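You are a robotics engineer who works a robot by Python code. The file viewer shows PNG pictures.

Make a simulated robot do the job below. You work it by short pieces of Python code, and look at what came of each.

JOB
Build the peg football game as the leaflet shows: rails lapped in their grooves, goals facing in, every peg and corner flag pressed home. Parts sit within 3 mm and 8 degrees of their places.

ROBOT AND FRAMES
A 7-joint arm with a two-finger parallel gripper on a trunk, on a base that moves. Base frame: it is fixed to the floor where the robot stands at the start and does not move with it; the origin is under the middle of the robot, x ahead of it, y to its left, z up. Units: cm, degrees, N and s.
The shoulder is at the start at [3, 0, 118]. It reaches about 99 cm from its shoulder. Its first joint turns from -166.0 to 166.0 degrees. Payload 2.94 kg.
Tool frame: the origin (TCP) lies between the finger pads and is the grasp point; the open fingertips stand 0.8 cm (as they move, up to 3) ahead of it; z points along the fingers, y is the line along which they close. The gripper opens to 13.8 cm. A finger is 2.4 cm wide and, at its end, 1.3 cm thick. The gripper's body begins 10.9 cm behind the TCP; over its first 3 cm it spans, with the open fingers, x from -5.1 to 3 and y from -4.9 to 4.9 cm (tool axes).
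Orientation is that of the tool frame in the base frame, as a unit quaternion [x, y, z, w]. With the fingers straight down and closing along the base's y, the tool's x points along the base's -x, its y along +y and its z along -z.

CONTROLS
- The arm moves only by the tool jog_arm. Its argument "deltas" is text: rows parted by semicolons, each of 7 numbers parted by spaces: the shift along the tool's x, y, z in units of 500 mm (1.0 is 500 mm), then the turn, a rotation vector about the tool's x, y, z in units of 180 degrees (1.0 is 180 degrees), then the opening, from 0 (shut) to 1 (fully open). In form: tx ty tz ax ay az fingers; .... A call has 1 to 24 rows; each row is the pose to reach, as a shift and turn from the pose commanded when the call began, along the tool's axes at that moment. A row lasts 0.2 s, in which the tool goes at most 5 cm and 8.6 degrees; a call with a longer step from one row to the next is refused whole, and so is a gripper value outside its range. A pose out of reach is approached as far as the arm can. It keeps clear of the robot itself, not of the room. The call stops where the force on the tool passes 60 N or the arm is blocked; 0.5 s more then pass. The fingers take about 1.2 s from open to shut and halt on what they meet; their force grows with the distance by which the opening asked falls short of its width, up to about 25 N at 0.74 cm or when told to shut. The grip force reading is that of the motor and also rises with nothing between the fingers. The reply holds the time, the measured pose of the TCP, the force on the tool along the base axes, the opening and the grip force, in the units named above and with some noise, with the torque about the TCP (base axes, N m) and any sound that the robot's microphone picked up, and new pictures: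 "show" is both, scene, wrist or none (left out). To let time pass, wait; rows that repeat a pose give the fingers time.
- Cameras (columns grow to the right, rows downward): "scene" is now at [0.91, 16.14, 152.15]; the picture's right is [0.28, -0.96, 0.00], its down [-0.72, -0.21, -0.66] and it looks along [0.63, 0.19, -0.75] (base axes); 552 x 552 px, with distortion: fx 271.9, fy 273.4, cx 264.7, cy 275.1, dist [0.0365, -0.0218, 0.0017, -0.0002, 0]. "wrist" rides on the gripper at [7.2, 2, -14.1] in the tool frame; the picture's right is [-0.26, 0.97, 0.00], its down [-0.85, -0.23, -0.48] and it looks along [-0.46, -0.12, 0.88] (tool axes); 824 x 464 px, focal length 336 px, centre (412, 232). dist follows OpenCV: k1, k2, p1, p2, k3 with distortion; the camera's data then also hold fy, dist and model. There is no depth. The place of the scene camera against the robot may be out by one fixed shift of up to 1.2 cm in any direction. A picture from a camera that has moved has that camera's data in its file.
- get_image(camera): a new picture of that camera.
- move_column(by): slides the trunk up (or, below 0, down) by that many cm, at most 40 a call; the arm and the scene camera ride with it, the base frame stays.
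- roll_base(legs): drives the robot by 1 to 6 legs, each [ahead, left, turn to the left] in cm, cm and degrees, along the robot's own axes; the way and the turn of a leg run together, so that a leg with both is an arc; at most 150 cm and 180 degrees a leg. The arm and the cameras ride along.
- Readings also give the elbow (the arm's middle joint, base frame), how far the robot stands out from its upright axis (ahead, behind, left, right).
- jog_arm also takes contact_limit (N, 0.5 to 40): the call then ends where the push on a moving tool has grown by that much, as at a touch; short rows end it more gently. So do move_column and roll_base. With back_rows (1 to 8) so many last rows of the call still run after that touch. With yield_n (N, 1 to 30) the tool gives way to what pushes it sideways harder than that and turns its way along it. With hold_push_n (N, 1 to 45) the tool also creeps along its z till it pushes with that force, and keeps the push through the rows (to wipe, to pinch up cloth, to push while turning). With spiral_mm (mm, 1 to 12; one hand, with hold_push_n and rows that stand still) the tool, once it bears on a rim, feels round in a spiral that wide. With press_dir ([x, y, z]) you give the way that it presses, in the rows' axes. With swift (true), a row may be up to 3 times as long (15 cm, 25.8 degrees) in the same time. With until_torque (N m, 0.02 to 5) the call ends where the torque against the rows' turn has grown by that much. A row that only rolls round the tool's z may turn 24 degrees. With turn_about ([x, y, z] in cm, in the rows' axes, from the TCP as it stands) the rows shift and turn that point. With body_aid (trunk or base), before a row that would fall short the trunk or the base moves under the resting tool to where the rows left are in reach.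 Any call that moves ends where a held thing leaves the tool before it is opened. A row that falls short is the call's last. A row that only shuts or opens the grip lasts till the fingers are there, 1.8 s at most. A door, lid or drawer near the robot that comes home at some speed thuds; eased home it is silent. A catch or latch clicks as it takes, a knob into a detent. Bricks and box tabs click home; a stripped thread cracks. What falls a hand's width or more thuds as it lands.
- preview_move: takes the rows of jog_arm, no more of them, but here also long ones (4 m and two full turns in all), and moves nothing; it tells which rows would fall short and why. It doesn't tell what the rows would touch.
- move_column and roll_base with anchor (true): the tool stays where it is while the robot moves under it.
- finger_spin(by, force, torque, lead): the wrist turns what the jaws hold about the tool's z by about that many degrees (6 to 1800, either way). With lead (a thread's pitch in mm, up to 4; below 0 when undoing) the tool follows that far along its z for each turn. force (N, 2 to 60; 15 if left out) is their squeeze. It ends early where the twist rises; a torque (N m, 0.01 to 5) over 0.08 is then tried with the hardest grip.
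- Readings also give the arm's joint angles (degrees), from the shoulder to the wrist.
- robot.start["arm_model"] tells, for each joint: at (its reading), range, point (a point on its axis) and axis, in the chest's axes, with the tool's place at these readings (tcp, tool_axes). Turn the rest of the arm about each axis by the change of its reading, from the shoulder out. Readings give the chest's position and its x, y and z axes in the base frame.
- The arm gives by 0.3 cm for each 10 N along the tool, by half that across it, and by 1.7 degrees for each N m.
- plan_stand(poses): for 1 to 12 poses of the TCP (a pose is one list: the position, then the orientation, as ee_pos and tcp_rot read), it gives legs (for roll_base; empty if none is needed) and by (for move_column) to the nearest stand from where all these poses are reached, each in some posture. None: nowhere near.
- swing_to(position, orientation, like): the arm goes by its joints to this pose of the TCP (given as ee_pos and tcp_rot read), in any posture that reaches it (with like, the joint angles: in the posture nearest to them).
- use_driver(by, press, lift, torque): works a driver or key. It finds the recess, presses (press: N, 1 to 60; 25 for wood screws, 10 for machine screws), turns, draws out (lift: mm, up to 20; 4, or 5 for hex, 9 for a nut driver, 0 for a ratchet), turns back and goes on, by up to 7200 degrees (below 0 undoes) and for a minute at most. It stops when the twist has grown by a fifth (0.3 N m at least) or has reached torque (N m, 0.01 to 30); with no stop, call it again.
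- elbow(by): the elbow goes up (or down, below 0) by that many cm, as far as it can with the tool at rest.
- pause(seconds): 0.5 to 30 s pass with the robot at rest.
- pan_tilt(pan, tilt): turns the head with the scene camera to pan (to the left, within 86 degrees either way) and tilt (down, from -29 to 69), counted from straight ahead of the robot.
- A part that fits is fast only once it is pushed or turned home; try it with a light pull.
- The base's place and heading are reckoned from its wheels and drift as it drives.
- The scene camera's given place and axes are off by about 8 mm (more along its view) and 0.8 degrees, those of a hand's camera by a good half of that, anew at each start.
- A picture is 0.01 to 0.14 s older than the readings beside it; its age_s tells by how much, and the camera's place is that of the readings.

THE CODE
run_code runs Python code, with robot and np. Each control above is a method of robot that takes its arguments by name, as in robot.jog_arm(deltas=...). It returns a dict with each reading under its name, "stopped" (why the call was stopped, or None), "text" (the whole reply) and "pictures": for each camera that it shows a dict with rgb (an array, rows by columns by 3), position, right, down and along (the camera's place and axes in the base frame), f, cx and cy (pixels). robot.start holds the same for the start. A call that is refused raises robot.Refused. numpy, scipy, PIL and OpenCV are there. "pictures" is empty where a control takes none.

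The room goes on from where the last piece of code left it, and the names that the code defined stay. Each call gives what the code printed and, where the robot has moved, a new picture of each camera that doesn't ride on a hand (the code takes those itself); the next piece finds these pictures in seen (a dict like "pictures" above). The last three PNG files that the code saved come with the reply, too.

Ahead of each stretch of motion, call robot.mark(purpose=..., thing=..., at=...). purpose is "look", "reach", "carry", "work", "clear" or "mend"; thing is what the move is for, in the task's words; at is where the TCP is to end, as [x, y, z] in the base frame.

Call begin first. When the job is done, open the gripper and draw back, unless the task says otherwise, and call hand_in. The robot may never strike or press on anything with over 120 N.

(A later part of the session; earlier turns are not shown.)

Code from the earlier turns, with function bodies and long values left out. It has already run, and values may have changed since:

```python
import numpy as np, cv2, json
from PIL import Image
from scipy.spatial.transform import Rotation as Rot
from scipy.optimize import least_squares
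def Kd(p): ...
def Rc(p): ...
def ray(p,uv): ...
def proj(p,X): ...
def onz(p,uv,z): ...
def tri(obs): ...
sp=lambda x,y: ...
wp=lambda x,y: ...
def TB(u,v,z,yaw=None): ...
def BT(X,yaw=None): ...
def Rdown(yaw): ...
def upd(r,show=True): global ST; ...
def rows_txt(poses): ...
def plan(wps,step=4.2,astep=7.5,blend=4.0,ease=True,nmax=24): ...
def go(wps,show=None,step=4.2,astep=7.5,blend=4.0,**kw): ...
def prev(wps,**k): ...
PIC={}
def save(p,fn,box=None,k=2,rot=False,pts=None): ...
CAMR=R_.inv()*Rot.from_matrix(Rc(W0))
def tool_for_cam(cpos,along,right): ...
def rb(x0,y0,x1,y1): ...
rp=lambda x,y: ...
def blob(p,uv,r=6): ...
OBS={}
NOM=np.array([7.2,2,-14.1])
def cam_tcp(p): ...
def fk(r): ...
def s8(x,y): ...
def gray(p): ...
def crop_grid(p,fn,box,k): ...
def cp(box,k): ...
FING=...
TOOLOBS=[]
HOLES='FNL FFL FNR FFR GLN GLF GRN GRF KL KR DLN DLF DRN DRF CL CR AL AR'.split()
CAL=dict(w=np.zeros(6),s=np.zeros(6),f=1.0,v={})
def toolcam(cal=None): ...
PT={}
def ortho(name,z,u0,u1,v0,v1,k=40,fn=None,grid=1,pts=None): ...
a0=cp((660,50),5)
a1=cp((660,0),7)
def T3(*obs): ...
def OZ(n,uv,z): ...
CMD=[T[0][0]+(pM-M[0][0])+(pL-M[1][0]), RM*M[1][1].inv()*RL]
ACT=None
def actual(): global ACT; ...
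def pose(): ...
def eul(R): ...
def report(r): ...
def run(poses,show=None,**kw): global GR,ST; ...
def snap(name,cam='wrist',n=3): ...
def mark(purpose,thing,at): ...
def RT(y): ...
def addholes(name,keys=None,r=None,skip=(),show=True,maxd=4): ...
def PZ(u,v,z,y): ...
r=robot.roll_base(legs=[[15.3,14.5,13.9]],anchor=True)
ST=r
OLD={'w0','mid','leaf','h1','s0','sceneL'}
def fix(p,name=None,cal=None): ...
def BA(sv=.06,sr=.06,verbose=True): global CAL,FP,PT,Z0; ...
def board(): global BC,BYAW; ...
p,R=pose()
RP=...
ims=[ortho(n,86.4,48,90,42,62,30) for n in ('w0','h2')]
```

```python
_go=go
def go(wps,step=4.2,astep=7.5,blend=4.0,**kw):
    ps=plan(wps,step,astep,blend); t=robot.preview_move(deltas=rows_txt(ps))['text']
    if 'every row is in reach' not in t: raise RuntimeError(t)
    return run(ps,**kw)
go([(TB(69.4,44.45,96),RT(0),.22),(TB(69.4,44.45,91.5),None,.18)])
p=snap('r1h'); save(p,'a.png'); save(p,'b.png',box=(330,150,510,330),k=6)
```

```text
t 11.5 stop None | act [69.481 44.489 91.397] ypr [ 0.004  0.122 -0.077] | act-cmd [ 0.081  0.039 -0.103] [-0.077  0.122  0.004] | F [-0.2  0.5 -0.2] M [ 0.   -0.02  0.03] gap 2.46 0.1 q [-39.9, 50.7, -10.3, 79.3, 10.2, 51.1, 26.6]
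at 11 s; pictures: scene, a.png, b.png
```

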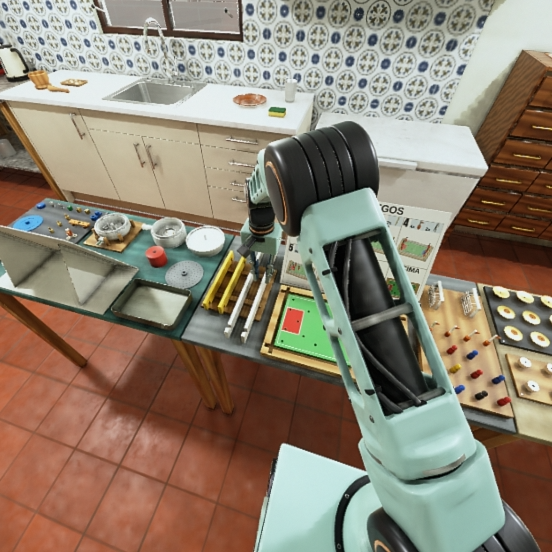

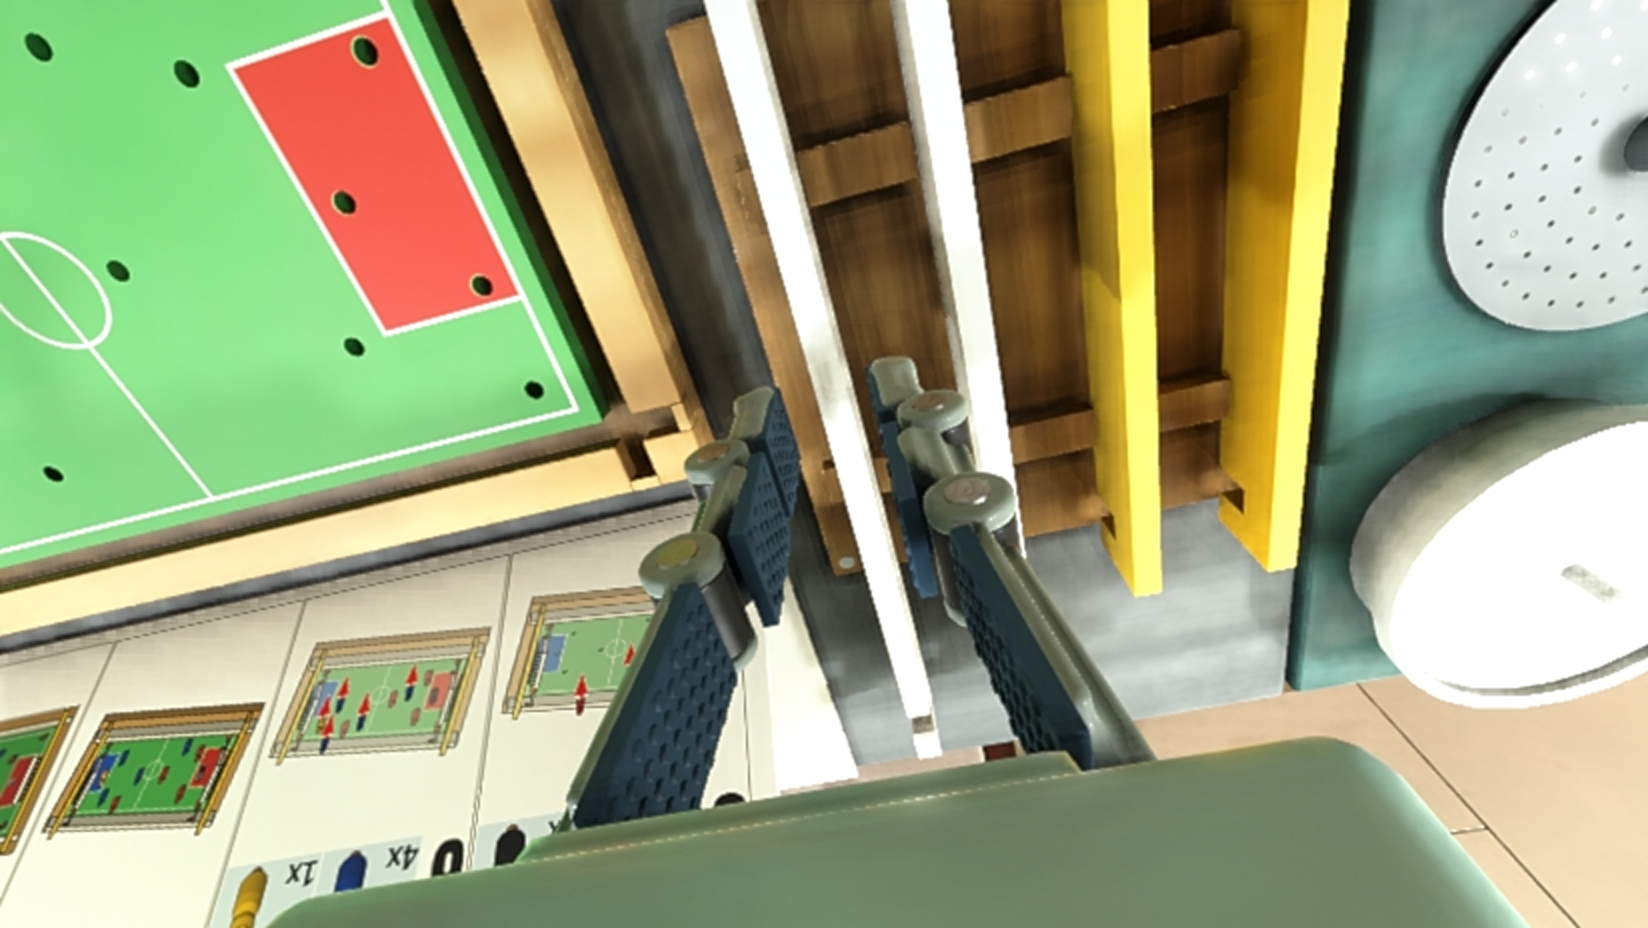

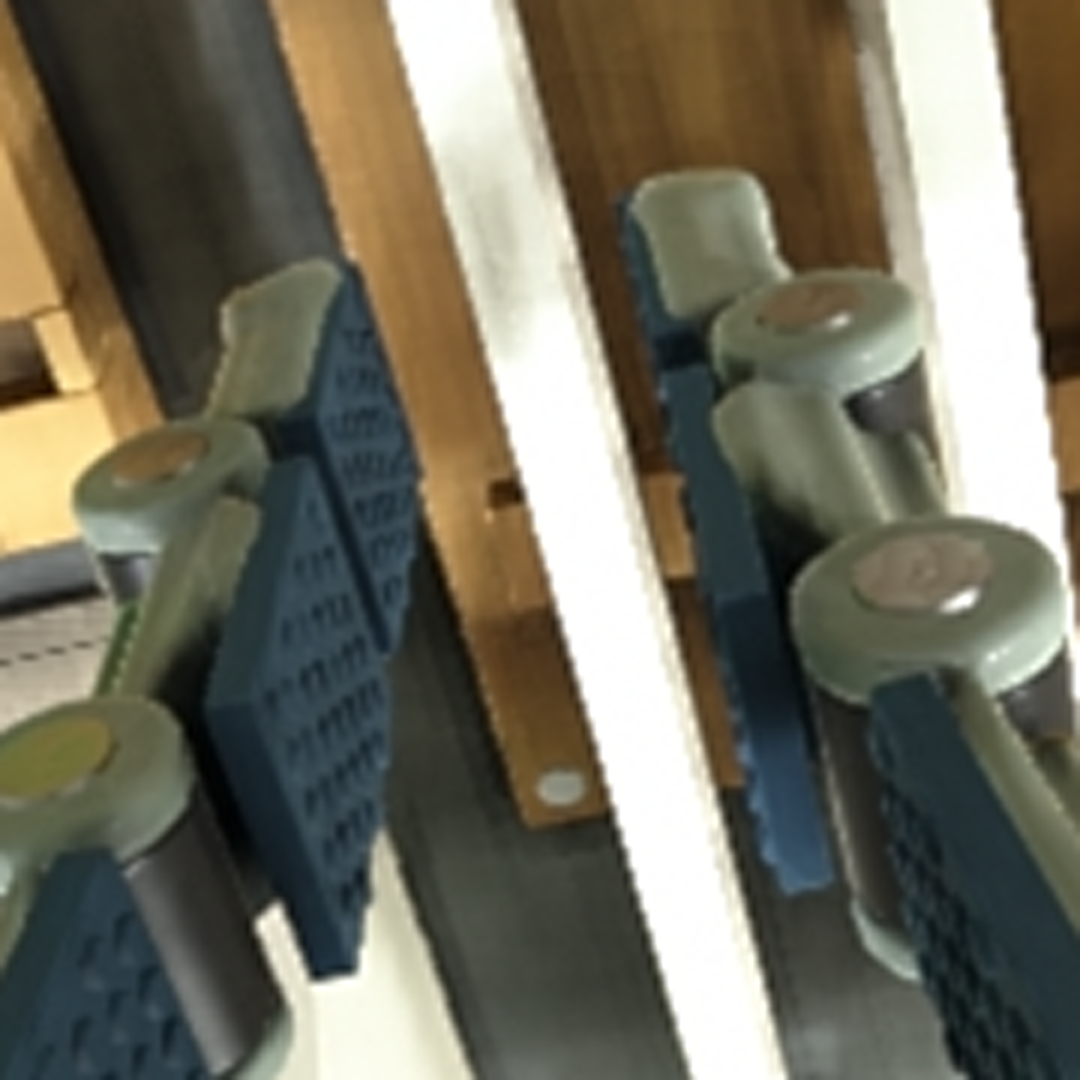

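```python
def addholes(name,keys=None,skip=(),show=True,maxd=8):
    p=fix(PIC[name],name); out={}
    for k in keys or HOLES:
        if k in skip: continue
        Xc=(PT[k]-p['position'])@Rc(p)
        if Xc[2]<3: continue
        uv=proj(p,PT[k])[0]; ring=proj(p,[PT[k]+.325*np.array([np.cos(a),np.sin(a),0]) for a in np.linspace(0,6.28,24)])
        rad=np.linalg.norm(ring-uv,axis=1).max(); area=cv2.contourArea(ring.astype(np.float32))
        b=blob(PIC[name],uv,int(np.ceil(rad+3)))
        if b is None: continue
        if .75<b[1]/area<1.25 and np.linalg.norm(b[0]-uv)<maxd: OBS[(name,k)]=b[0]; out[k]=((b[0]-uv).round(1).tolist(),float(round(b[1]/area,2)))
    if show: print(name,out)
    return out
addholes('r1h'); BA()
c=cp((330,150),6)
def tool_on(uv,axis,val):
    tc=toolcam(); r=ray(tc,uv)[0]; return tc['position']+r*(val-tc['position'][axis])/r[axis]
for uv,x in [(c(356,265),1.14),(c(424,480),-1.14),(c(616,205),1.14),(c(312,425),1.14),(c(388,657),-1.14)]: print(tool_on(uv,0,x))
ortho('r1h',86.4,58,90,40,62,36,'a.png')
```

```text
r1h {'FFL': ([1.0, -1.8], 1.04), 'GLN': ([1.6, -1.0], 1.1), 'GLF': ([1.2, -1.6], 1.05), 'KL': ([1.4, -1.5], 1.05), 'DLN': ([2.8, -1.0], 1.07), 'DLF': ([1.7, -1.8], 1.04), 'CL': ([2.8, -1.7], 1.09), 'AL': ([3.5, -0.9], 1.1), 'AR': ([2.6, -2.2], 1.04)}
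wrist [ 0.475 -0.231 -0.782 -0.029  0.227 -0.618] +- [0.05  0.036 0.13  0.098 0.08  0.094] f 0.9991
old [0.043 0.453 0.482] Z0 84.22 0.154 fing [ 1.144  0.651 -2.639] cost 20.5 274
h1 10 rms 0.03 worst AR [-0.  -0.1] [ 0.04   0.027  0.006 -0.02   0.022 -0.007]
h2 9 rms 0.03 worst GRF [0.1 0. ] [-0.015 -0.007 -0.036  0.006  0.012  0.013]
leaf 15 rms 0.03 worst L9 [0.1 0. ] [-0.037  0.023 -0.048  0.028  0.018 -0.01 ]
mid 31 rms 0.05 worst FFR [ 0.1 -0.1] [-0.04  -0.042 -0.03   0.035  0.003 -0.027]
r1h 9 rms 0.04 worst KL [ 0.1 -0. ] [ 0.015  0.007  0.125 -0.02  -0.038 -0.024]
sceneL 15 rms 0.13 worst DRN [-0.3 -0.1] 
w0 13 rms 0.06 worst FNR [ 0.  -0.1] [ 0.036 -0.01   0.015 -0.03  -0.007  0.071]
fing 8 rms 1.03 worst 4 [ 0.2 -1.9] 
board centre [60.787 19.834 84.22 ] yaw 14.347 flag span 28.252 14.425
[ 1.14  -1.251  2.623]
[-1.14  -1.217  2.487]
[1.14  1.229 2.546]
[ 1.14  -1.407 -0.634]
[-1.14  -1.434 -0.586]
at 11 s; pictures: a.png
```

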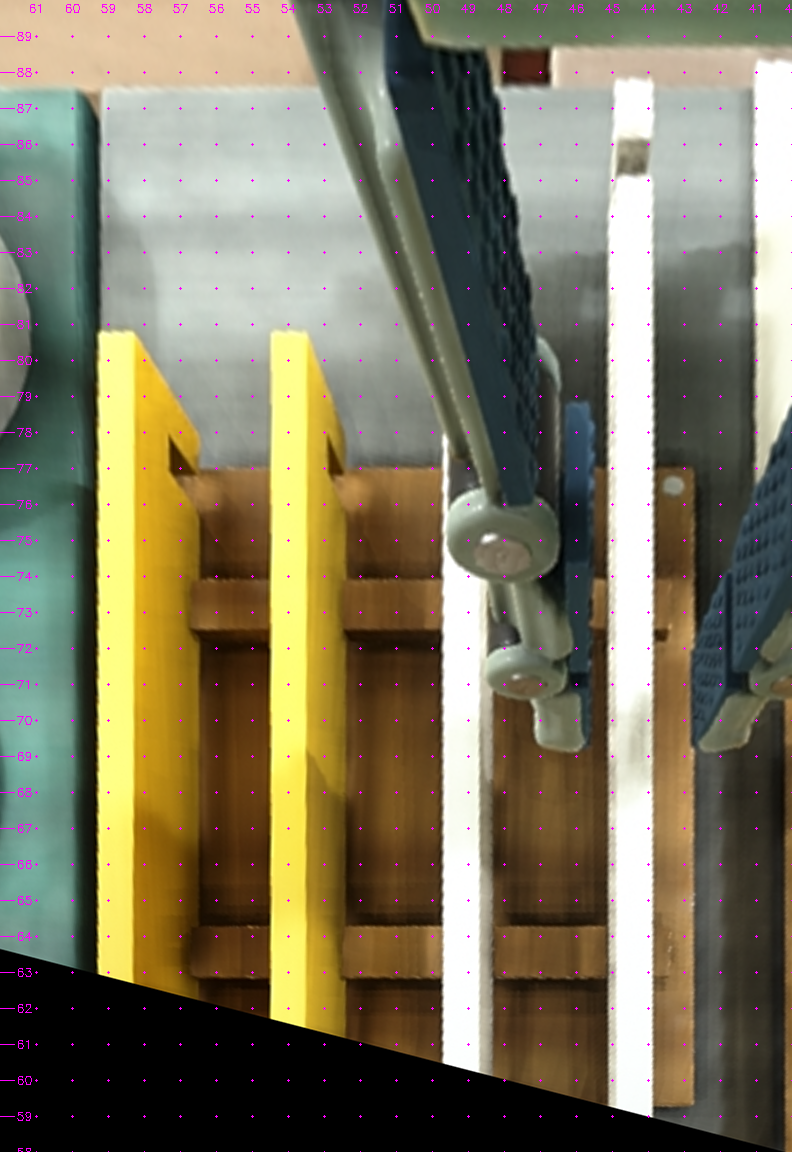

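```python
TIP=2.57
g=TB(69.35,44.42,87.3)
ps=plan([(g,RT(0),.18)],step=2.0)+[(g,RT(0),0.)]
run(ps)
p=snap('r1g'); save(p,'a.png')
import matplotlib; matplotlib.use('Agg'); import matplotlib.pyplot as plt
bc=BT(BC)
def prof(name,z,axis,a0_,a1_,b0,b1,k=100):
    im=(ortho(name,z,a0_,a1_,b0,b1,k,grid=0) if axis=='u' else ortho(name,z,b0,b1,a0_,a1_,k,grid=0)).astype(float)
    pr=im.mean(1) if axis=='u' else im.mean(0)
    return a1_-(np.arange(len(pr))+.5)/k,pr
def edges(name,z,axis,a0_,a1_,b0,b1,th=1.5):
    x,pr=prof(name,z,axis,a0_,a1_,b0,b1); g=np.linalg.norm(np.gradient(cv2.GaussianBlur(pr,(1,0),0,sigmaY=2) if False else pr,axis=0),axis=1)
    g=np.convolve(g,np.ones(5)/5,'same'); from scipy.signal import find_peaks
    return [(round(float(x[i]),2),round(float(g[i]),1)) for i in find_peaks(g,height=th,distance=12)[0]]
for n in ('mid','h2','r1h'): print(n,'far',[(round(a-bc[0],2),b) for a,b in edges(n,Z0,'u',69,73.5,24,32)])
print('mid near',[(round(a-bc[0],2),b) for a,b in edges('mid',Z0,'u',50,52.3,12,28)])
for n in ('mid','r1h'): print(n,'left',[(round(a-bc[1],2),b) for a,b in edges(n,Z0,'v',35.3,39.5,57.5,62)])
print('right',[(round(a-bc[1],2),b) for a,b in edges('mid',Z0,'v',0,4.3,54,66)])
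print('ends',[(round(a-bc[1],2),b) for a,b in edges('mid',Z0,'v',0,3,51,51.5)],[(round(a-bc[1],2),b) for a,b in edges('mid',Z0,'v',37,40,51,51.5)],[(round(a-bc[0],2),b) for a,b in edges('h2',Z0,'u',71,73.5,36.1,36.6)])
ortho('r1h',Z0,66,74,31,40,120,'b.png')
```

```text
t 13.2 stop None | act [69.379 44.363 87.244] ypr [-0.001  0.07  -0.076] | act-cmd [ 0.029 -0.057 -0.056] [-0.076  0.07  -0.001] | F [ 0.2 -1.3 -0.4] M [0.03 0.03 0.01] gap 0.99 25.2 q [-39.4, 54.7, -9.5, 79.4, 10.6, 46.8, 26.2]
Traceback (most recent call last):
  File "code24", line 6, in <module>
    import matplotlib; matplotlib.use('Agg'); import matplotlib.pyplot as plt
    ^^^^^^^^^^^^^^^^^
ModuleNotFoundError: No module named 'matplotlib'
at 13 s; pictures: scene, a.png
```

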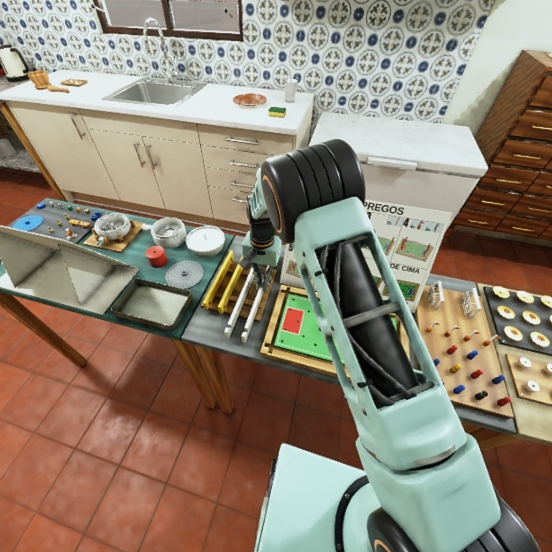

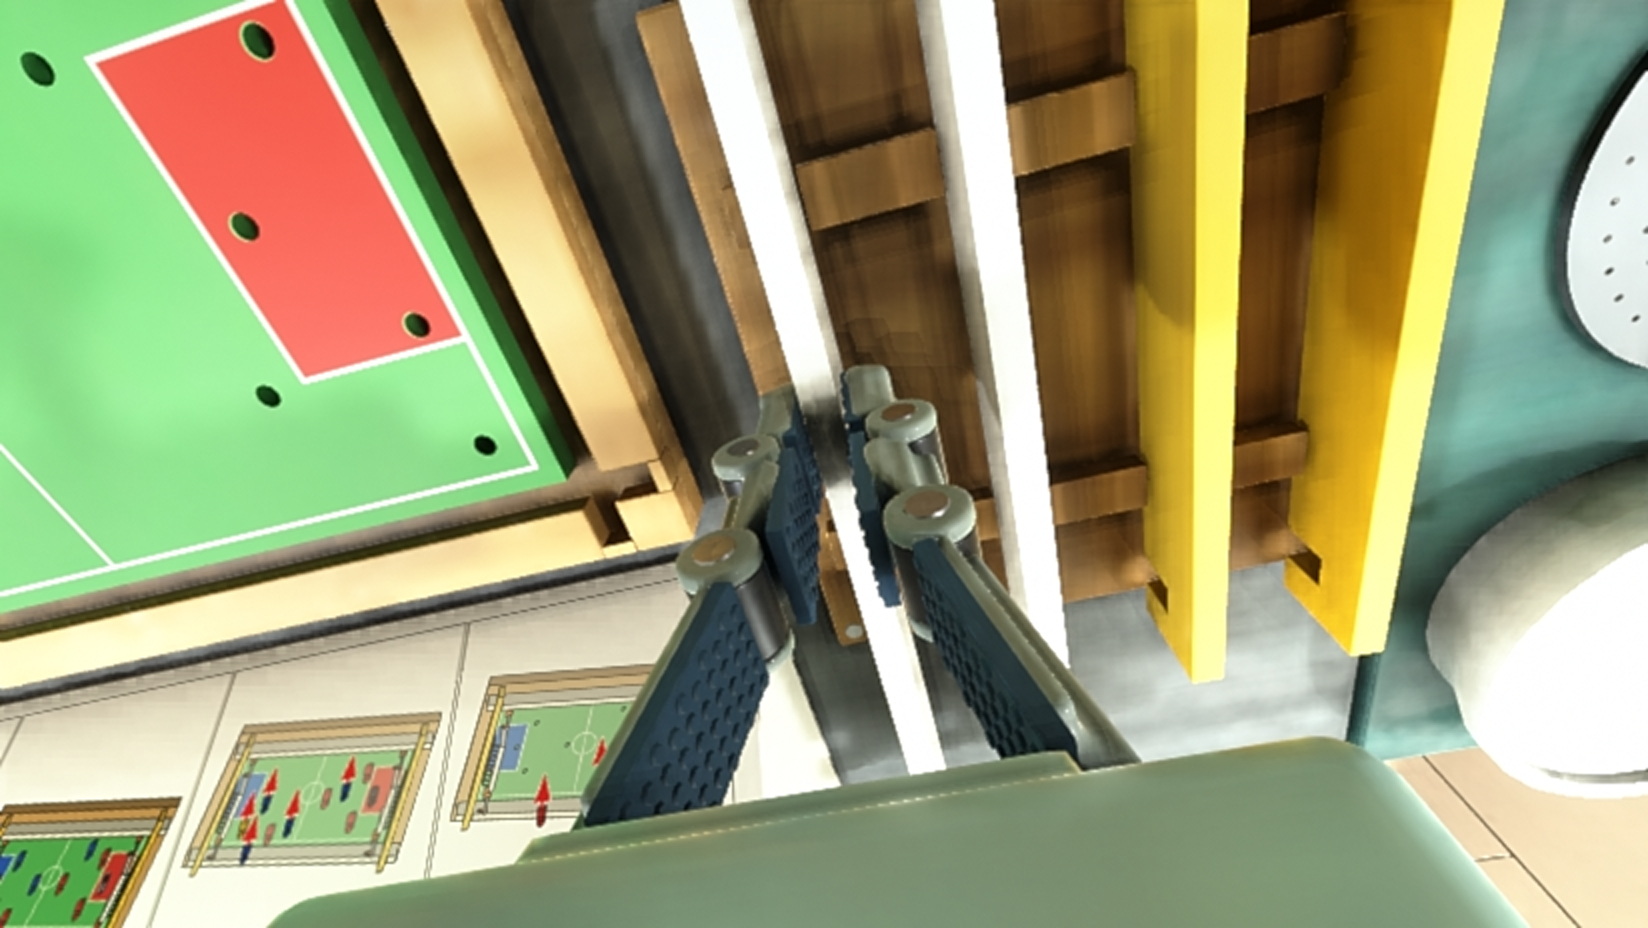

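```python
addholes('r1g'); BA()
bc=BT(BC)
from scipy.signal import find_peaks
def prof(name,z,axis,a0_,a1_,b0,b1,k=100):
    im=(ortho(name,z,a0_,a1_,b0,b1,k,grid=0) if axis=='u' else ortho(name,z,b0,b1,a0_,a1_,k,grid=0)).astype(float)
    pr=im.mean(1) if axis=='u' else im.mean(0)
    return a1_-(np.arange(len(pr))+.5)/k,pr
def edges(name,z,axis,a0_,a1_,b0,b1,th=4,off=0):
    x,pr=prof(name,z,axis,a0_,a1_,b0,b1); g=np.linalg.norm(np.gradient(pr,axis=0),axis=1)
    g=np.convolve(g,np.ones(5)/5,'same')
    return [(round(float(x[i]-off),2),int(g[i])) for i in find_peaks(g,height=th,distance=12)[0]]
for n in ('mid','h2','r1h','r1g'): print(n,'far',edges(n,Z0,'u',69,73.5,24,32,off=bc[0]))
print('mid near',edges('mid',Z0,'u',50,52.3,12,28,off=bc[0]))
for n in ('mid','r1h','r1g'): print(n,'left',edges(n,Z0,'v',35.3,39.5,57.5,62,off=bc[1]))
print('right',edges('mid',Z0,'v',0,4.3,54,66,off=bc[1]))
print('ends',edges('mid',Z0,'v',0,3,51.1,51.6,off=bc[1]),edges('mid',Z0,'v',37,40,51.1,51.6,off=bc[1]),edges('h2',Z0,'u',71,73.5,36.1,36.6,off=bc[0]),edges('h2',Z0,'v',37,40,70.1,70.6,off=bc[1]))
Image.fromarray(np.hstack([ortho(n,Z0,67,74,33.5,40,120) for n in ('h2','r1g')])).save('b.png')
def vpose(name):
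    """TCP pose that the picture gives against the pitch"""
    p=PIC[name]; d=CAL['v'][name]; q=dict(p); R=Rot.from_matrix(Rc(p))*Rot.from_rotvec(d[3:],degrees=True)
    Rt=R*CAMR.inv(); return p['position']+d[:3]-Rt.apply(NOM),Rt
for n in ('r1h','r1g'): print(n,BT(vpose(n)[0]),eul(vpose(n)[1]),BT(PIC[n]['tcp'][0]))
```

```text
r1g {'FFL': ([0.2, -0.7], 1.06), 'GLN': ([0.0, -1.3], 1.12), 'GLF': ([0.1, -0.9], 1.08), 'KL': ([0.0, -1.0], 1.09), 'DLN': ([-0.1, -1.2], 1.11), 'DLF': ([0.3, -0.8], 1.08)}
wrist [ 0.475 -0.231 -0.786 -0.038  0.229 -0.624] +- [0.049 0.036 0.129 0.094 0.078 0.093] f 0.999
old [0.028 0.455 0.486] Z0 84.221 0.148 fing [ 1.144  0.644 -2.646] cost 21.1 292
h1 10 rms 0.03 worst AR [-0.  -0.1] [ 0.041  0.029  0.005 -0.02   0.024 -0.006]
h2 9 rms 0.04 worst GLF [-0.1 -0. ] [-0.026 -0.002 -0.037  0.011  0.015  0.012]
leaf 15 rms 0.03 worst L9 [0.1 0. ] [-0.035  0.024 -0.045  0.026  0.018 -0.01 ]
mid 31 rms 0.05 worst FFR [ 0.1 -0.1] [-0.04  -0.044 -0.031  0.036  0.003 -0.028]
r1g 6 rms 0.04 worst DLF [-0.1 -0. ] [ 0.027 -0.01   0.    -0.016 -0.011 -0.001]
r1h 9 rms 0.03 worst AR [0.  0.1] [-0.     0.012  0.128 -0.011 -0.03  -0.024]
sceneL 15 rms 0.13 worst DRN [-0.3 -0.1] 
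w0 13 rms 0.06 worst GRF [-0.1 -0.1] [ 0.034 -0.012  0.014 -0.028 -0.008  0.073]
fing 8 rms 1.03 worst 4 [ 0.2 -1.9] 
board centre [60.777 19.838 84.221] yaw 14.358 flag span 28.257 14.429
mid far [(12.34, 6), (12.0, 12), (10.02, 14), (9.01, 10), (8.44, 5)]
h2 far [(12.69, 6), (12.0, 15), (10.05, 21), (9.69, 6), (8.98, 10), (8.38, 9)]
r1h far [(12.63, 6), (11.99, 15), (10.06, 21), (9.71, 9), (8.96, 4), (8.37, 14)]
r1g far [(12.68, 15), (12.35, 6), (11.98, 17), (10.05, 21), (9.61, 8), (9.34, 4), (8.95, 5), (8.36, 14)]
mid near [(-8.98, 21), (-9.14, 4), (-9.42, 8), (-10.08, 13)]
mid left [(19.03, 18), (17.09, 15), (16.02, 17), (15.49, 4)]
r1h left [(19.64, 4), (19.04, 10), (17.1, 27), (16.44, 6), (16.0, 20)]
r1g left [(19.04, 11), (17.11, 33), (16.54, 6), (16.0, 22)]
right [(-16.01, 18), (-16.61, 7), (-17.08, 14), (-19.01, 15)]
ends [(-18.58, 20), (-19.02, 16)] [(19.03, 20), (18.58, 20)] [(12.69, 6), (12.01, 15), (11.55, 22)] [(19.25, 4), (19.09, 25), (18.59, 18)]
r1h [69.484 44.492 91.527] [ 0.011  0.121 -0.116] [69.481 44.489 91.397]
r1g [69.405 44.343 87.246] [-0.005  0.058 -0.09 ] [69.379 44.363 87.244]
at 13 s; pictures: b.png
```

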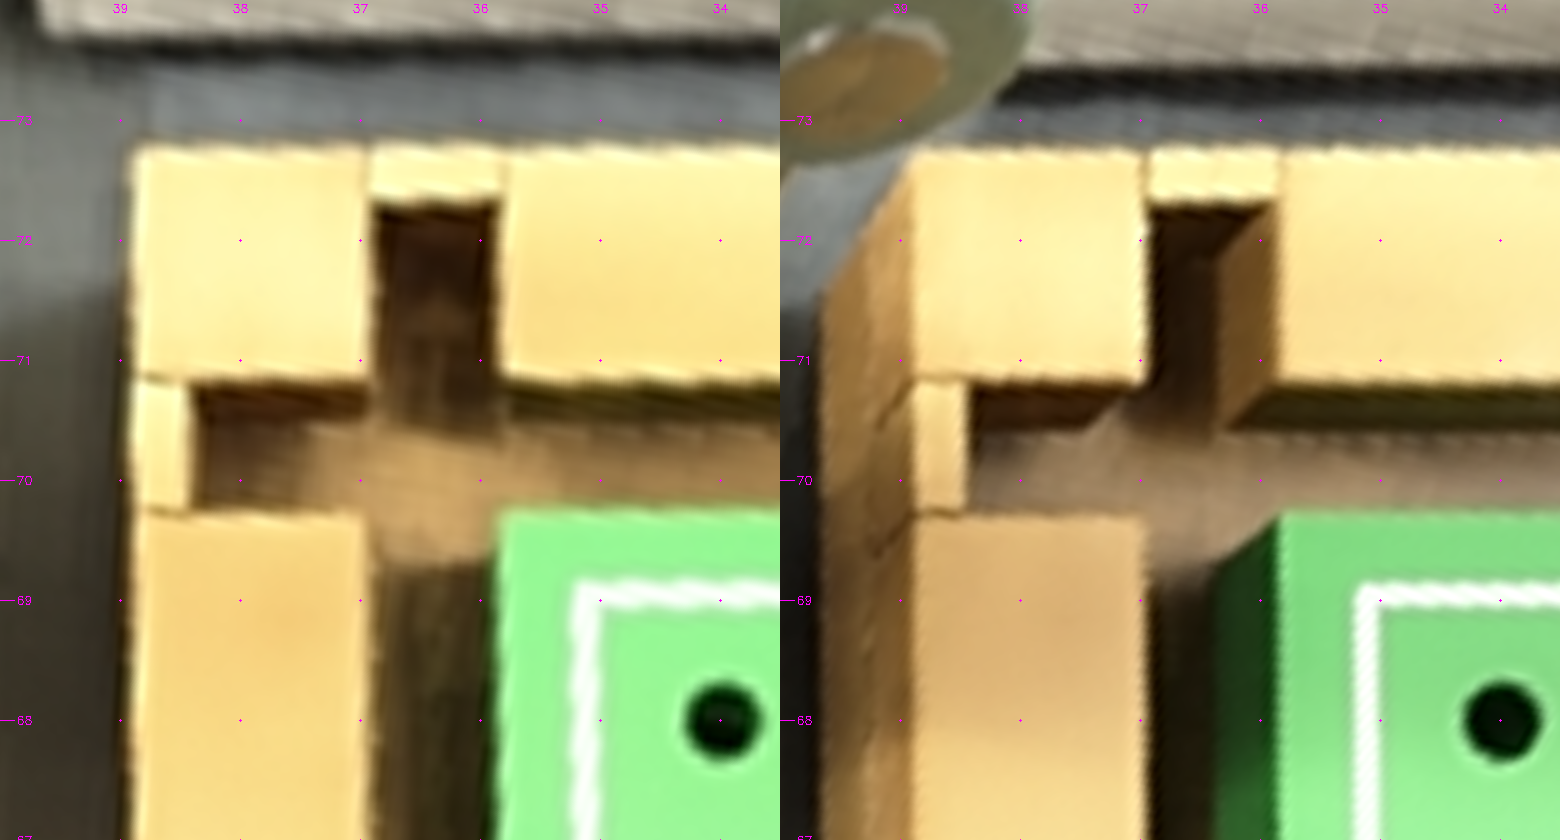

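```python
for z in (86.3,86.45):
    print('z',z)
    for n in ('w0','leaf','h2','r1h','r1g'): print(' ',n,edges(n,z,'v',53,60,76 if n=='leaf' else 67,79 if n=='leaf' else 70,th=3))
    for n in ('w0','mid'): print(' ',n,'W1 near',edges(n,z,'u',50.3,54,44.25,44.65,th=2),'W2',edges(n,z,'u',50.3,54,49.05,49.45,th=2))
    for n in ('w0','r1h'): print(' ',n,'W1 far',edges(n,z,'u',84.5,88.5,44.25,44.65,th=2))
    for n in ('w0','h2','leaf'): print(' ',n,'W2 far',edges(n,z,'u',84.5,88.5,49.05,49.45,th=2))
    for n in ('w0','h2','r1h','r1g'): print(' ',n,'Y1 far',edges(n,z,'u',80,82,53.85,54.25,th=2),'Y2',edges(n,z,'u',80,82,58.65,59.05,th=2))
    for n in ('w0','mid'): print(' ',n,'Y1 near',edges(n,z,'u',57,59,53.85,54.25,th=2))
for u in (61,64,67,78,81): print(u,edges('r1g',86.4,'v',43.3,45.6,u,u+1,th=3))
```

```text
z 86.3
  w0 [(55.13, 19), (55.01, 7), (54.63, 18), (53.62, 7)]
  leaf []
  h2 [(59.42, 16), (58.41, 11), (55.7, 7), (54.61, 27), (53.58, 10)]
  r1h [(59.98, 6), (59.84, 3), (59.37, 36), (58.37, 18), (56.55, 5), (54.53, 29), (53.55, 17)]
  r1g [(59.35, 24), (58.38, 20), (56.12, 5), (54.53, 36), (53.55, 17)]
  w0 W1 near [(53.48, 4), (53.27, 9), (52.9, 4), (52.45, 2), (52.22, 19), (50.77, 13), (50.38, 3)] W2 [(53.48, 5), (53.27, 6), (52.23, 14), (50.78, 12)]
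  mid W1 near [(53.24, 23), (53.05, 2), (52.23, 31), (50.77, 21)] W2 [(53.45, 2), (53.28, 11), (52.23, 19), (51.73, 9), (51.59, 9), (51.48, 9)]
  w0 W1 far [(88.0, 4), (86.25, 5), (85.33, 6)]
  r1h W1 far [(87.94, 7), (86.27, 10), (85.78, 2), (85.23, 16)]
  w0 W2 far [(88.02, 6), (86.23, 6), (85.34, 4)]
  h2 W2 far [(87.97, 5), (86.27, 7), (85.31, 5)]
  leaf W2 far [(88.09, 3), (86.31, 7), (85.98, 3), (85.36, 2)]
  w0 Y1 far [(80.95, 2)] Y2 []
  h2 Y1 far [(80.91, 3)] Y2 [(81.16, 3), (80.94, 17)]
  r1h Y1 far [(80.89, 6), (80.77, 2)] Y2 [(81.06, 2), (80.88, 11), (80.75, 2)]
  r1g Y1 far [(80.91, 4), (80.78, 2)] Y2 [(81.08, 2), (80.91, 23), (80.75, 2)]
  w0 Y1 near [(57.81, 10), (57.45, 3)]
  mid Y1 near [(57.78, 17), (57.56, 5), (57.38, 4)]
z 86.45
  w0 [(54.99, 19), (54.87, 7), (54.49, 18), (53.48, 7)]
  leaf []
  h2 [(59.3, 16), (58.27, 11), (55.59, 7), (54.49, 27), (53.48, 10)]
  r1h [(59.9, 6), (59.74, 3), (59.27, 37), (58.27, 18), (56.47, 5), (54.59, 3), (54.47, 29), (53.49, 17)]
  r1g [(59.23, 24), (58.27, 20), (56.02, 5), (54.45, 36), (53.48, 17)]
  w0 W1 near [(53.4, 4), (53.17, 8), (52.85, 3), (52.16, 18), (50.7, 13), (50.37, 2)] W2 [(53.41, 5), (53.2, 6), (52.15, 13), (50.7, 13)]
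  mid W1 near [(53.22, 26), (53.08, 3), (52.34, 2), (52.19, 30), (50.74, 21)] W2 [(53.26, 14), (52.34, 2), (52.2, 18), (51.94, 9), (51.73, 9)]
  w0 W1 far [(87.78, 4), (86.03, 5), (85.16, 4)]
  r1h W1 far [(87.75, 7), (86.08, 10), (85.59, 2), (85.06, 16)]
  w0 W2 far [(87.78, 5), (86.05, 6), (85.11, 3)]
  h2 W2 far [(88.47, 6), (87.8, 4), (86.14, 7), (85.33, 2), (85.17, 4)]
  leaf W2 far [(87.86, 3), (86.14, 6), (85.92, 2), (85.19, 3)]
  w0 Y1 far [(80.75, 2)] Y2 []
  h2 Y1 far [(80.78, 4)] Y2 [(81.06, 3), (80.8, 14)]
  r1h Y1 far [(80.75, 6), (80.62, 2)] Y2 [(80.73, 11), (80.61, 2)]
  r1g Y1 far [(80.72, 4)] Y2 [(80.89, 2), (80.72, 22), (80.58, 2)]
  w0 Y1 near [(57.72, 10), (57.38, 2)]
  mid Y1 near [(57.72, 19), (57.52, 3), (57.38, 4)]
61 [(45.09, 33), (44.8, 7), (43.79, 37)]
64 [(45.09, 31), (44.97, 3), (44.8, 9), (43.79, 34)]
67 [(45.09, 10), (44.95, 7), (44.77, 16), (43.79, 31)]
78 [(45.09, 31), (44.8, 3), (43.76, 33)]
81 [(45.09, 25), (43.77, 23)]
at 13 s; pictures: none, as the robot has not moved
```

```python
def tortho(name,z,x0,x1,y0,y1,k=100):
    p=toolcam(); Xg,Yg=np.meshgrid(x1-(np.arange(int((x1-x0)*k))+.5)/k,y0+(np.arange(int((y1-y0)*k))+.5)/k,indexing='ij')
    Xc=(np.c_[Xg.ravel(),Yg.ravel(),np.full(Xg.size,z)]-p['position'])@Rc(p)
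    return cv2.remap(PIC[name]['rgb'],(p['f']*Xc[:,0]/Xc[:,2]+p['cx']).reshape(Xg.shape).astype(np.float32),(p['f']*Xc[:,1]/Xc[:,2]+p['cy']).reshape(Xg.shape).astype(np.float32),cv2.INTER_CUBIC)
def tedges(name,z,x0,x1,y0=-1.2,y1=1.2,th=4):
    pr=tortho(name,z,x0,x1,y0,y1).astype(float).mean(0); g=np.convolve(np.linalg.norm(np.gradient(pr,axis=0),axis=1),np.ones(5)/5,'same')
    return [(round(y0+(i+.5)/100,2),int(g[i])) for i in find_peaks(g,height=th,distance=10)[0].tolist()]
print([tedges('r1g',4.35,x,x+1) for x in (8,4,-10,-14)])
bc=BT(BC); tf=TB(bc[0]+9.51,bc[1]+.155,87.57)
mark('carry','long rail',tf)
go([(TB(69.35,44.42,93),None,0),(TB(63.5,39,93.5),RT(35),0),(TB(67,22,92),RT(88),0),(tf+[0,0,2.0],RT(90),0)],step=3.8,blend=2.5)
p=snap('r1p'); save(p,'a.png'); addholes('r1p')
print([tedges('r1p',4.35,x,x+1) for x in (8,4,-10,-14)])
```

```text
[[(-1.07, 33), (0.16, 6), (0.52, 28)], [(-1.07, 30), (0.16, 7), (0.52, 26)], [(-1.1, 28), (0.17, 4), (0.5, 16), (0.73, 5)], [(-1.1, 27), (0.53, 26)]]
t 16.9 stop None | act [70.19  19.854 89.716] ypr [89.73  -0.01  -0.134] | act-cmd [-0.096 -0.139  0.146] [ 0.009 -0.134 -0.27 ] | F [ 0.2 -0.6 -0.3] M [ 0.03 -0.03 -0.03] gap 0.99 24.9 q [-1.3, 42.2, 10.2, 100.6, -11.2, 38.0, -72.3]
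r1p {'FNL': ([-0.3, 1.3], 1.02), 'GLN': ([0.3, 1.5], 0.98), 'KL': ([0.6, 1.7], 1.0), 'DLN': ([0.1, 1.6], 1.08), 'DLF': ([0.7, 1.9], 1.06), 'CL': ([0.5, 2.2], 1.06), 'CR': ([0.6, 2.9], 1.04), 'AL': ([-0.3, 2.0], 1.05), 'AR': ([1.0, 2.9], 1.05)}
[[(-1.06, 18), (0.17, 18), (0.52, 20), (1.11, 27)], [(-1.07, 18), (0.17, 17), (0.52, 24), (1.13, 23)], [(-1.09, 5), (0.15, 13), (0.48, 11), (0.69, 8), (1.18, 4)], [(0.15, 9), (0.49, 20), (0.62, 14), (1.18, 13)]]
at 17 s; pictures: scene, a.png
```

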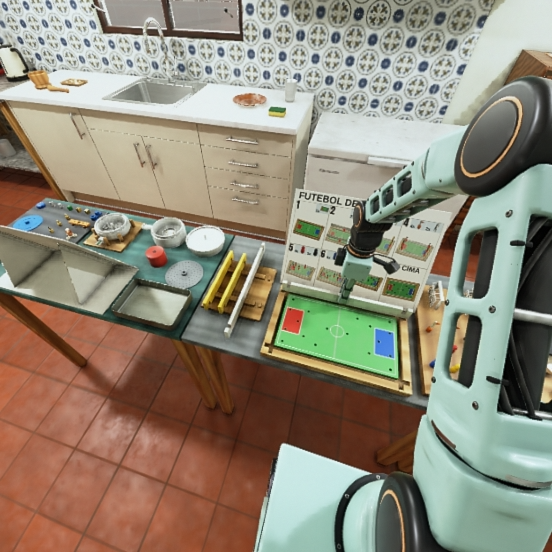

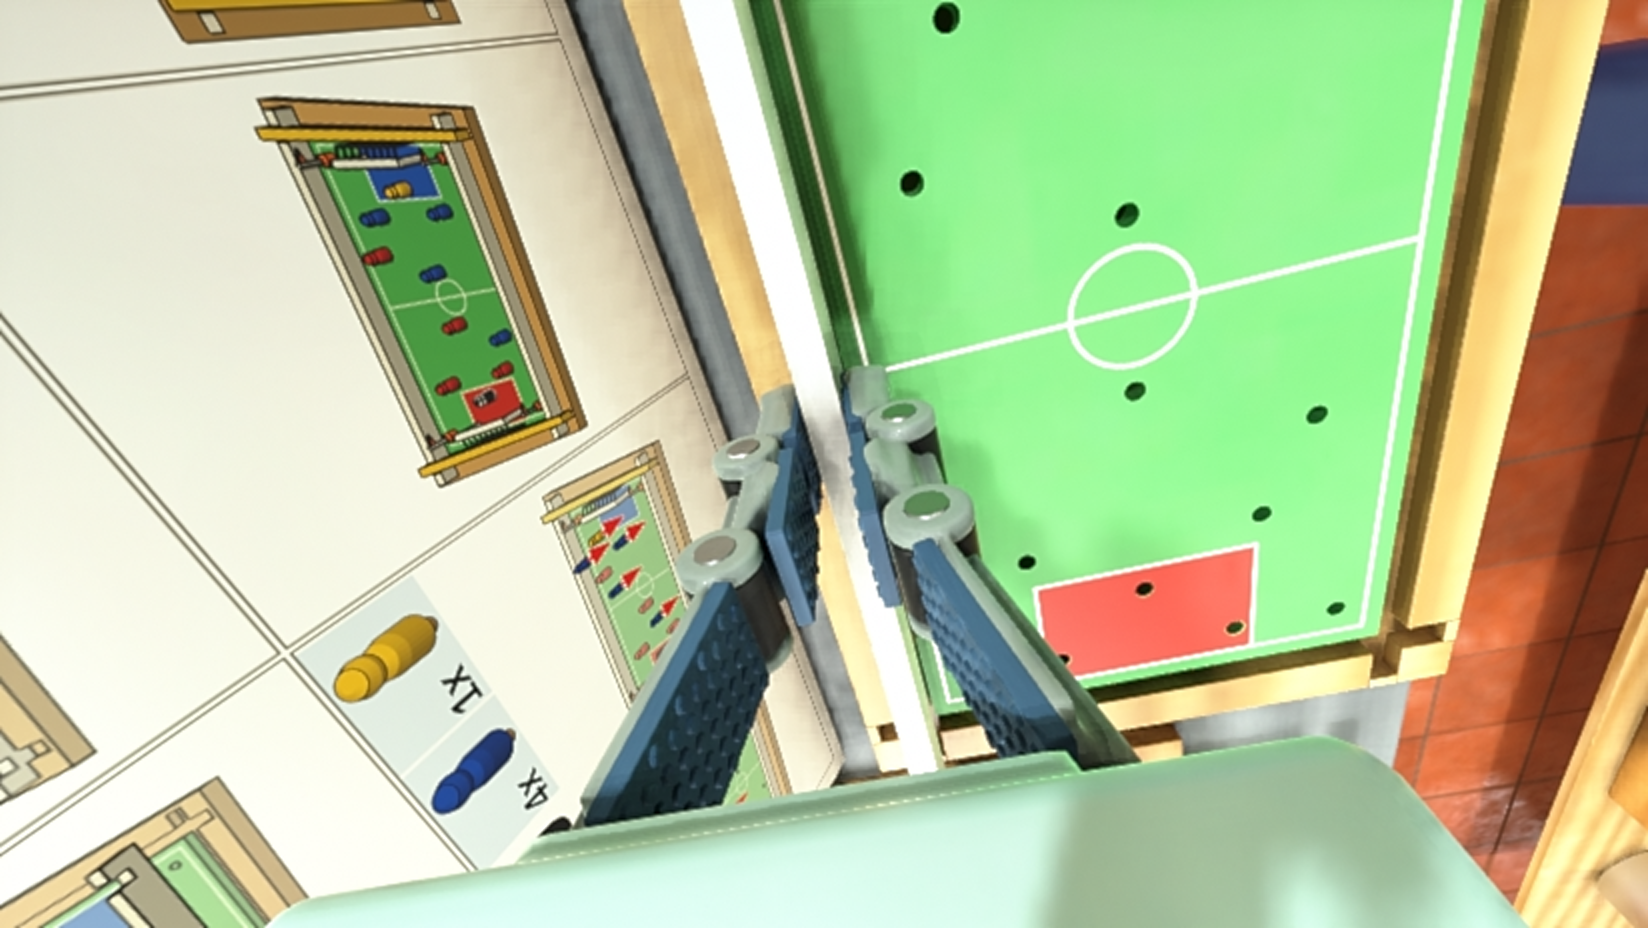

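```python
BA()
bc=BT(BC); vp,vR=vpose('r1p'); print('vision',BT(vp),eul(vR),'read',BT(ACT[0]),'cmd',BT(CMD[0]),'fk',BT(fk(ST)[0]) )
print(BT(vpose('r1g')[0]))
print([tedges('r1p',4.35,x,x+1) for x in (8,6,4,-10,-12,-14)])
```

```text
wrist [ 0.48  -0.226 -0.809  0.008  0.231 -0.583] +- [0.044 0.034 0.125 0.073 0.067 0.083] f 0.9982
old [0.052 0.515 0.493] Z0 84.302 0.132 fing [ 1.147  0.639 -2.656] cost 25.7 316
h1 10 rms 0.03 worst AR [-0.1 -0. ] [ 0.026  0.005  0.008 -0.015  0.007 -0.008]
h2 9 rms 0.04 worst DLF [ 0.1 -0. ] [-0.027  0.023 -0.029  0.007  0.018  0.012]
leaf 15 rms 0.03 worst L9 [0.1 0. ] [-0.035  0.029 -0.042  0.024  0.02  -0.009]
mid 31 rms 0.05 worst FFR [ 0.1 -0. ] [-0.041 -0.027 -0.045  0.034  0.004 -0.027]
r1g 6 rms 0.05 worst DLF [-0.1 -0. ] [ 0.019 -0.002  0.014 -0.014 -0.015 -0.005]
r1h 9 rms 0.04 worst AR [-0.   0.1] [-0.008  0.024  0.127 -0.024 -0.045 -0.036]
r1p 9 rms 0.1 worst AL [0.2 0. ] [ 0.015 -0.049  0.015  0.023  0.043  0.025]
sceneL 15 rms 0.13 worst DRN [-0.2 -0.2] 
w0 13 rms 0.07 worst GRF [-0.1 -0.1] [ 0.05  -0.008 -0.015 -0.022 -0.009  0.063]
fing 8 rms 1.13 worst 6 [-2.2  0.5] 
board centre [60.734 19.919 84.302] yaw 14.323 flag span 28.198 14.389
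vision [70.18  19.801 89.728] [89.729 -0.    -0.081] read [70.19  19.854 89.716] cmd [70.287 19.993 89.57 ] fk [70.593  6.826 89.84 ]
[69.399 44.352 87.26 ]
[[(-1.04, 17), (0.18, 18), (0.54, 20), (1.13, 27)], [(-1.05, 18), (0.18, 18), (0.53, 21), (1.14, 25)], [(-1.05, 18), (0.18, 17), (0.53, 24), (1.15, 24)], [(-1.09, 5), (0.16, 13), (0.48, 11), (0.57, 8), (0.7, 8), (1.18, 4)], [(-1.08, 4), (0.16, 10), (0.5, 22), (0.62, 15), (1.18, 15)], [(0.16, 9), (0.5, 20), (0.62, 14), (1.18, 13)]]
at 17 s; pictures: none, as the robot has not moved
```

```python
for z in (86.4,86.5):
    print('z',z)
    for n in ('w0','h2','r1h','r1g'): print(' ',n,edges(n,z,'v',53,60,67,70,th=6))
    for n in ('w0','mid'): print(' ',n,'W1 near',edges(n,z,'u',50.3,54,44.25,44.65,th=5),'W2',edges(n,z,'u',50.3,54,49.05,49.45,th=5),'Y1',edges(n,z,'u',57,59,53.85,54.25,th=6))
    for n in ('w0','r1h'): print(' ',n,'W1 far',edges(n,z,'u',84.5,88.5,44.25,44.65,th=3))
    for n in ('h2','r1h','r1g'): print(' ',n,'Y2',edges(n,z,'u',80,82,58.65,59.05,th=6))
print(edges('r1p',Z0,'u',49,53,12,26,off=bc[0]))
```

```text
z 86.4
  w0 [(55.13, 19), (55.01, 7), (54.63, 18), (53.62, 7)]
  h2 [(59.44, 16), (58.41, 11), (55.7, 7), (54.62, 27), (53.59, 10)]
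  r1h [(59.98, 6), (59.34, 36), (58.34, 18), (54.52, 30), (53.55, 17)]
  r1g [(59.33, 24), (58.37, 20), (54.52, 36), (53.55, 17)]
  w0 W1 near [(53.26, 9), (52.2, 19), (50.76, 13)] W2 [(53.48, 5), (53.26, 6), (52.22, 14), (50.77, 13)] Y1 [(57.78, 10)]
  mid W1 near [(53.23, 22), (52.22, 32), (50.77, 21)] W2 [(53.27, 11), (52.23, 19), (51.77, 9), (51.59, 9), (51.47, 9)] Y1 [(57.77, 17)]
  w0 W1 far [(87.89, 4), (86.14, 6), (85.23, 6)]
  r1h W1 far [(87.81, 7), (86.14, 10), (85.12, 16)]
  h2 Y2 [(80.88, 17)]
  r1h Y2 [(80.78, 11)]
  r1g Y2 [(80.81, 23)]
z 86.5
  w0 [(55.03, 19), (54.91, 7), (54.53, 18), (53.52, 7)]
  h2 [(59.34, 16), (58.31, 11), (55.62, 7), (54.53, 27), (53.52, 10)]
  r1h [(59.91, 6), (59.27, 37), (58.28, 18), (54.48, 30), (53.51, 17)]
  r1g [(59.24, 24), (58.28, 20), (54.48, 36), (53.51, 17)]
  w0 W1 near [(53.2, 9), (52.16, 19), (50.7, 13)] W2 [(53.42, 5), (53.2, 6), (52.16, 14), (50.73, 13)] Y1 [(57.73, 10)]
  mid W1 near [(53.2, 25), (52.2, 31), (50.74, 21)] W2 [(53.24, 14), (52.2, 19), (51.77, 9), (51.59, 9)] Y1 [(57.7, 17)]
  w0 W1 far [(87.75, 4), (86.0, 5), (85.11, 5)]
  r1h W1 far [(87.69, 7), (86.03, 10), (85.0, 16)]
  h2 Y2 [(80.78, 15)]
  r1h Y2 [(80.69, 11)]
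  r1g Y2 [(80.69, 22)]
[(-8.15, 11), (-8.35, 12), (-8.93, 14), (-9.26, 7), (-9.98, 12)]
at 17 s; pictures: none, as the robot has not moved
```

```python
def locate(name,skip=(),keys=None,sv=.15,sr=.06,show=True):
    """pose of the TCP against the pitch from this picture's holes (fixed calibration)"""
    CAL['v'].setdefault(name,np.zeros(6)); o=addholes(name,keys=keys,skip=skip,show=show); ks=list(o)
    def res(x):
        cal=dict(CAL); cal['v']={name:x}
        return np.r_[((proj(fix(PIC[name],name,cal),[PT[k] for k in ks])-np.array([OBS[(name,k)] for k in ks]))/.2).ravel(),x[:3]/sv,x[3:]/sr]
    r=least_squares(res,np.zeros(6),loss='soft_l1'); CAL['v'][name]=r.x
    vp,vR=vpose(name); print('  vision',BT(vp),eul(vR),'n',len(ks),'rms',(r.fun[:-6].std()*.2).round(2),'corr',BT(r.x[:3]),r.x[3:],'vis-cmd',BT(vp-CMD[0])); return vp,vR
def corrected(vp,vR,tp,tR): return CMD[0]+(tp-vp),(tR*vR.inv())*CMD[1]
tp=TB(70.254,20.09,88.88); tR=RT(90.06)
c,cR=corrected(vp,vR,tp,tR)
run([((CMD[0]+c)/2,cR,0),(c,cR,0)])
snap('r1q'); vp,vR=locate('r1q')
```

```text
t 17.7 stop None | act [70.512 20.158 88.793] ypr [90.253 -0.026 -0.282] | act-cmd [ 0.152 -0.124  0.071] [ 0.027 -0.363 -0.079] | F [ 0.3  0.3 -0.3] M [-0.   -0.01  0.  ] gap 0.99 24.8 q [-1.7, 43.4, 10.1, 100.1, -11.5, 37.3, -72.2]
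r1q {'FNL': ([-3.6, -0.6], 0.98), 'GLN': ([-3.0, -0.6], 0.96), 'KL': ([-3.0, -0.4], 0.96), 'DLN': ([-3.5, -0.3], 1.04), 'DLF': ([-2.9, -0.4], 1.04), 'CL': ([-3.5, 0.1], 1.03), 'CR': ([-4.0, 0.8], 1.03), 'AL': ([-4.0, 0.0], 1.04), 'AR': ([-3.5, 0.8], 1.07)}
  vision [70.34  20.147 88.893] [90.241 -0.047 -0.264] n 9 rms 0.06 corr [-0.169 -0.016  0.098] [-0.016  0.015  0.021] vis-cmd [-0.02  -0.136  0.171]
at 18 s; pictures: scene
```

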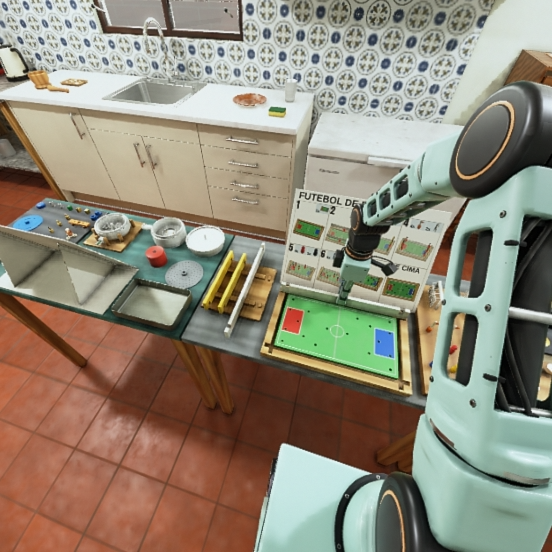

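```python
tp=TB(70.254,20.09,88.78); c,cR=corrected(vp,vR,tp,tR)
zs=[0,-.1,-.25,-.45,-.7,-.95,-1.15,-1.3]
run([(c+[0,0,z],cR,0) for z in zs],contact_limit=4)
p=snap('r1r'); vp,vR=locate('r1r'); save(p,'a.png')
```

```text
t 19.4 stop stopped in row 6: the force on the tool changed by as much as was asked; the commanded pose now lies on the row's line, as far along as the tool got | act [70.371 20.249 88.119] ypr [90.126 -0.129  0.219] | act-cmd [0. 0. 0.] [0. 0. 0.] | F [-0.5  0.   1.4] M [-0.2   0.01 -0.07] gap 0.99 25.0 q [-1.5, 44.3, 10.2, 99.8, -11.5, 37.2, -72.4]
    ["stopped in row 6: the force on the tool changed by as much as was asked; the commanded pose now lies on the row's line, as far along as the tool got"]
r1r {'FNL': ([-3.4, 0.1], 1.0), 'GLN': ([-2.8, 0.0], 0.99), 'KL': ([-2.5, 0.2], 0.96), 'DLN': ([-3.1, 0.5], 1.07), 'DLF': ([-2.2, 0.3], 1.04), 'CL': ([-2.8, 1.2], 1.03), 'CR': ([-2.9, 2.3], 1.04), 'AL': ([-3.5, 1.2], 1.05), 'AR': ([-2.1, 2.3], 1.07)}
  vision [70.258 20.152 88.232] [90.175 -0.189  0.231] n 9 rms 0.08 corr [-0.103 -0.113  0.106] [-0.054  0.048 -0.031] vis-cmd [-0.113 -0.097  0.113]
at 19 s; pictures: scene, a.png
```

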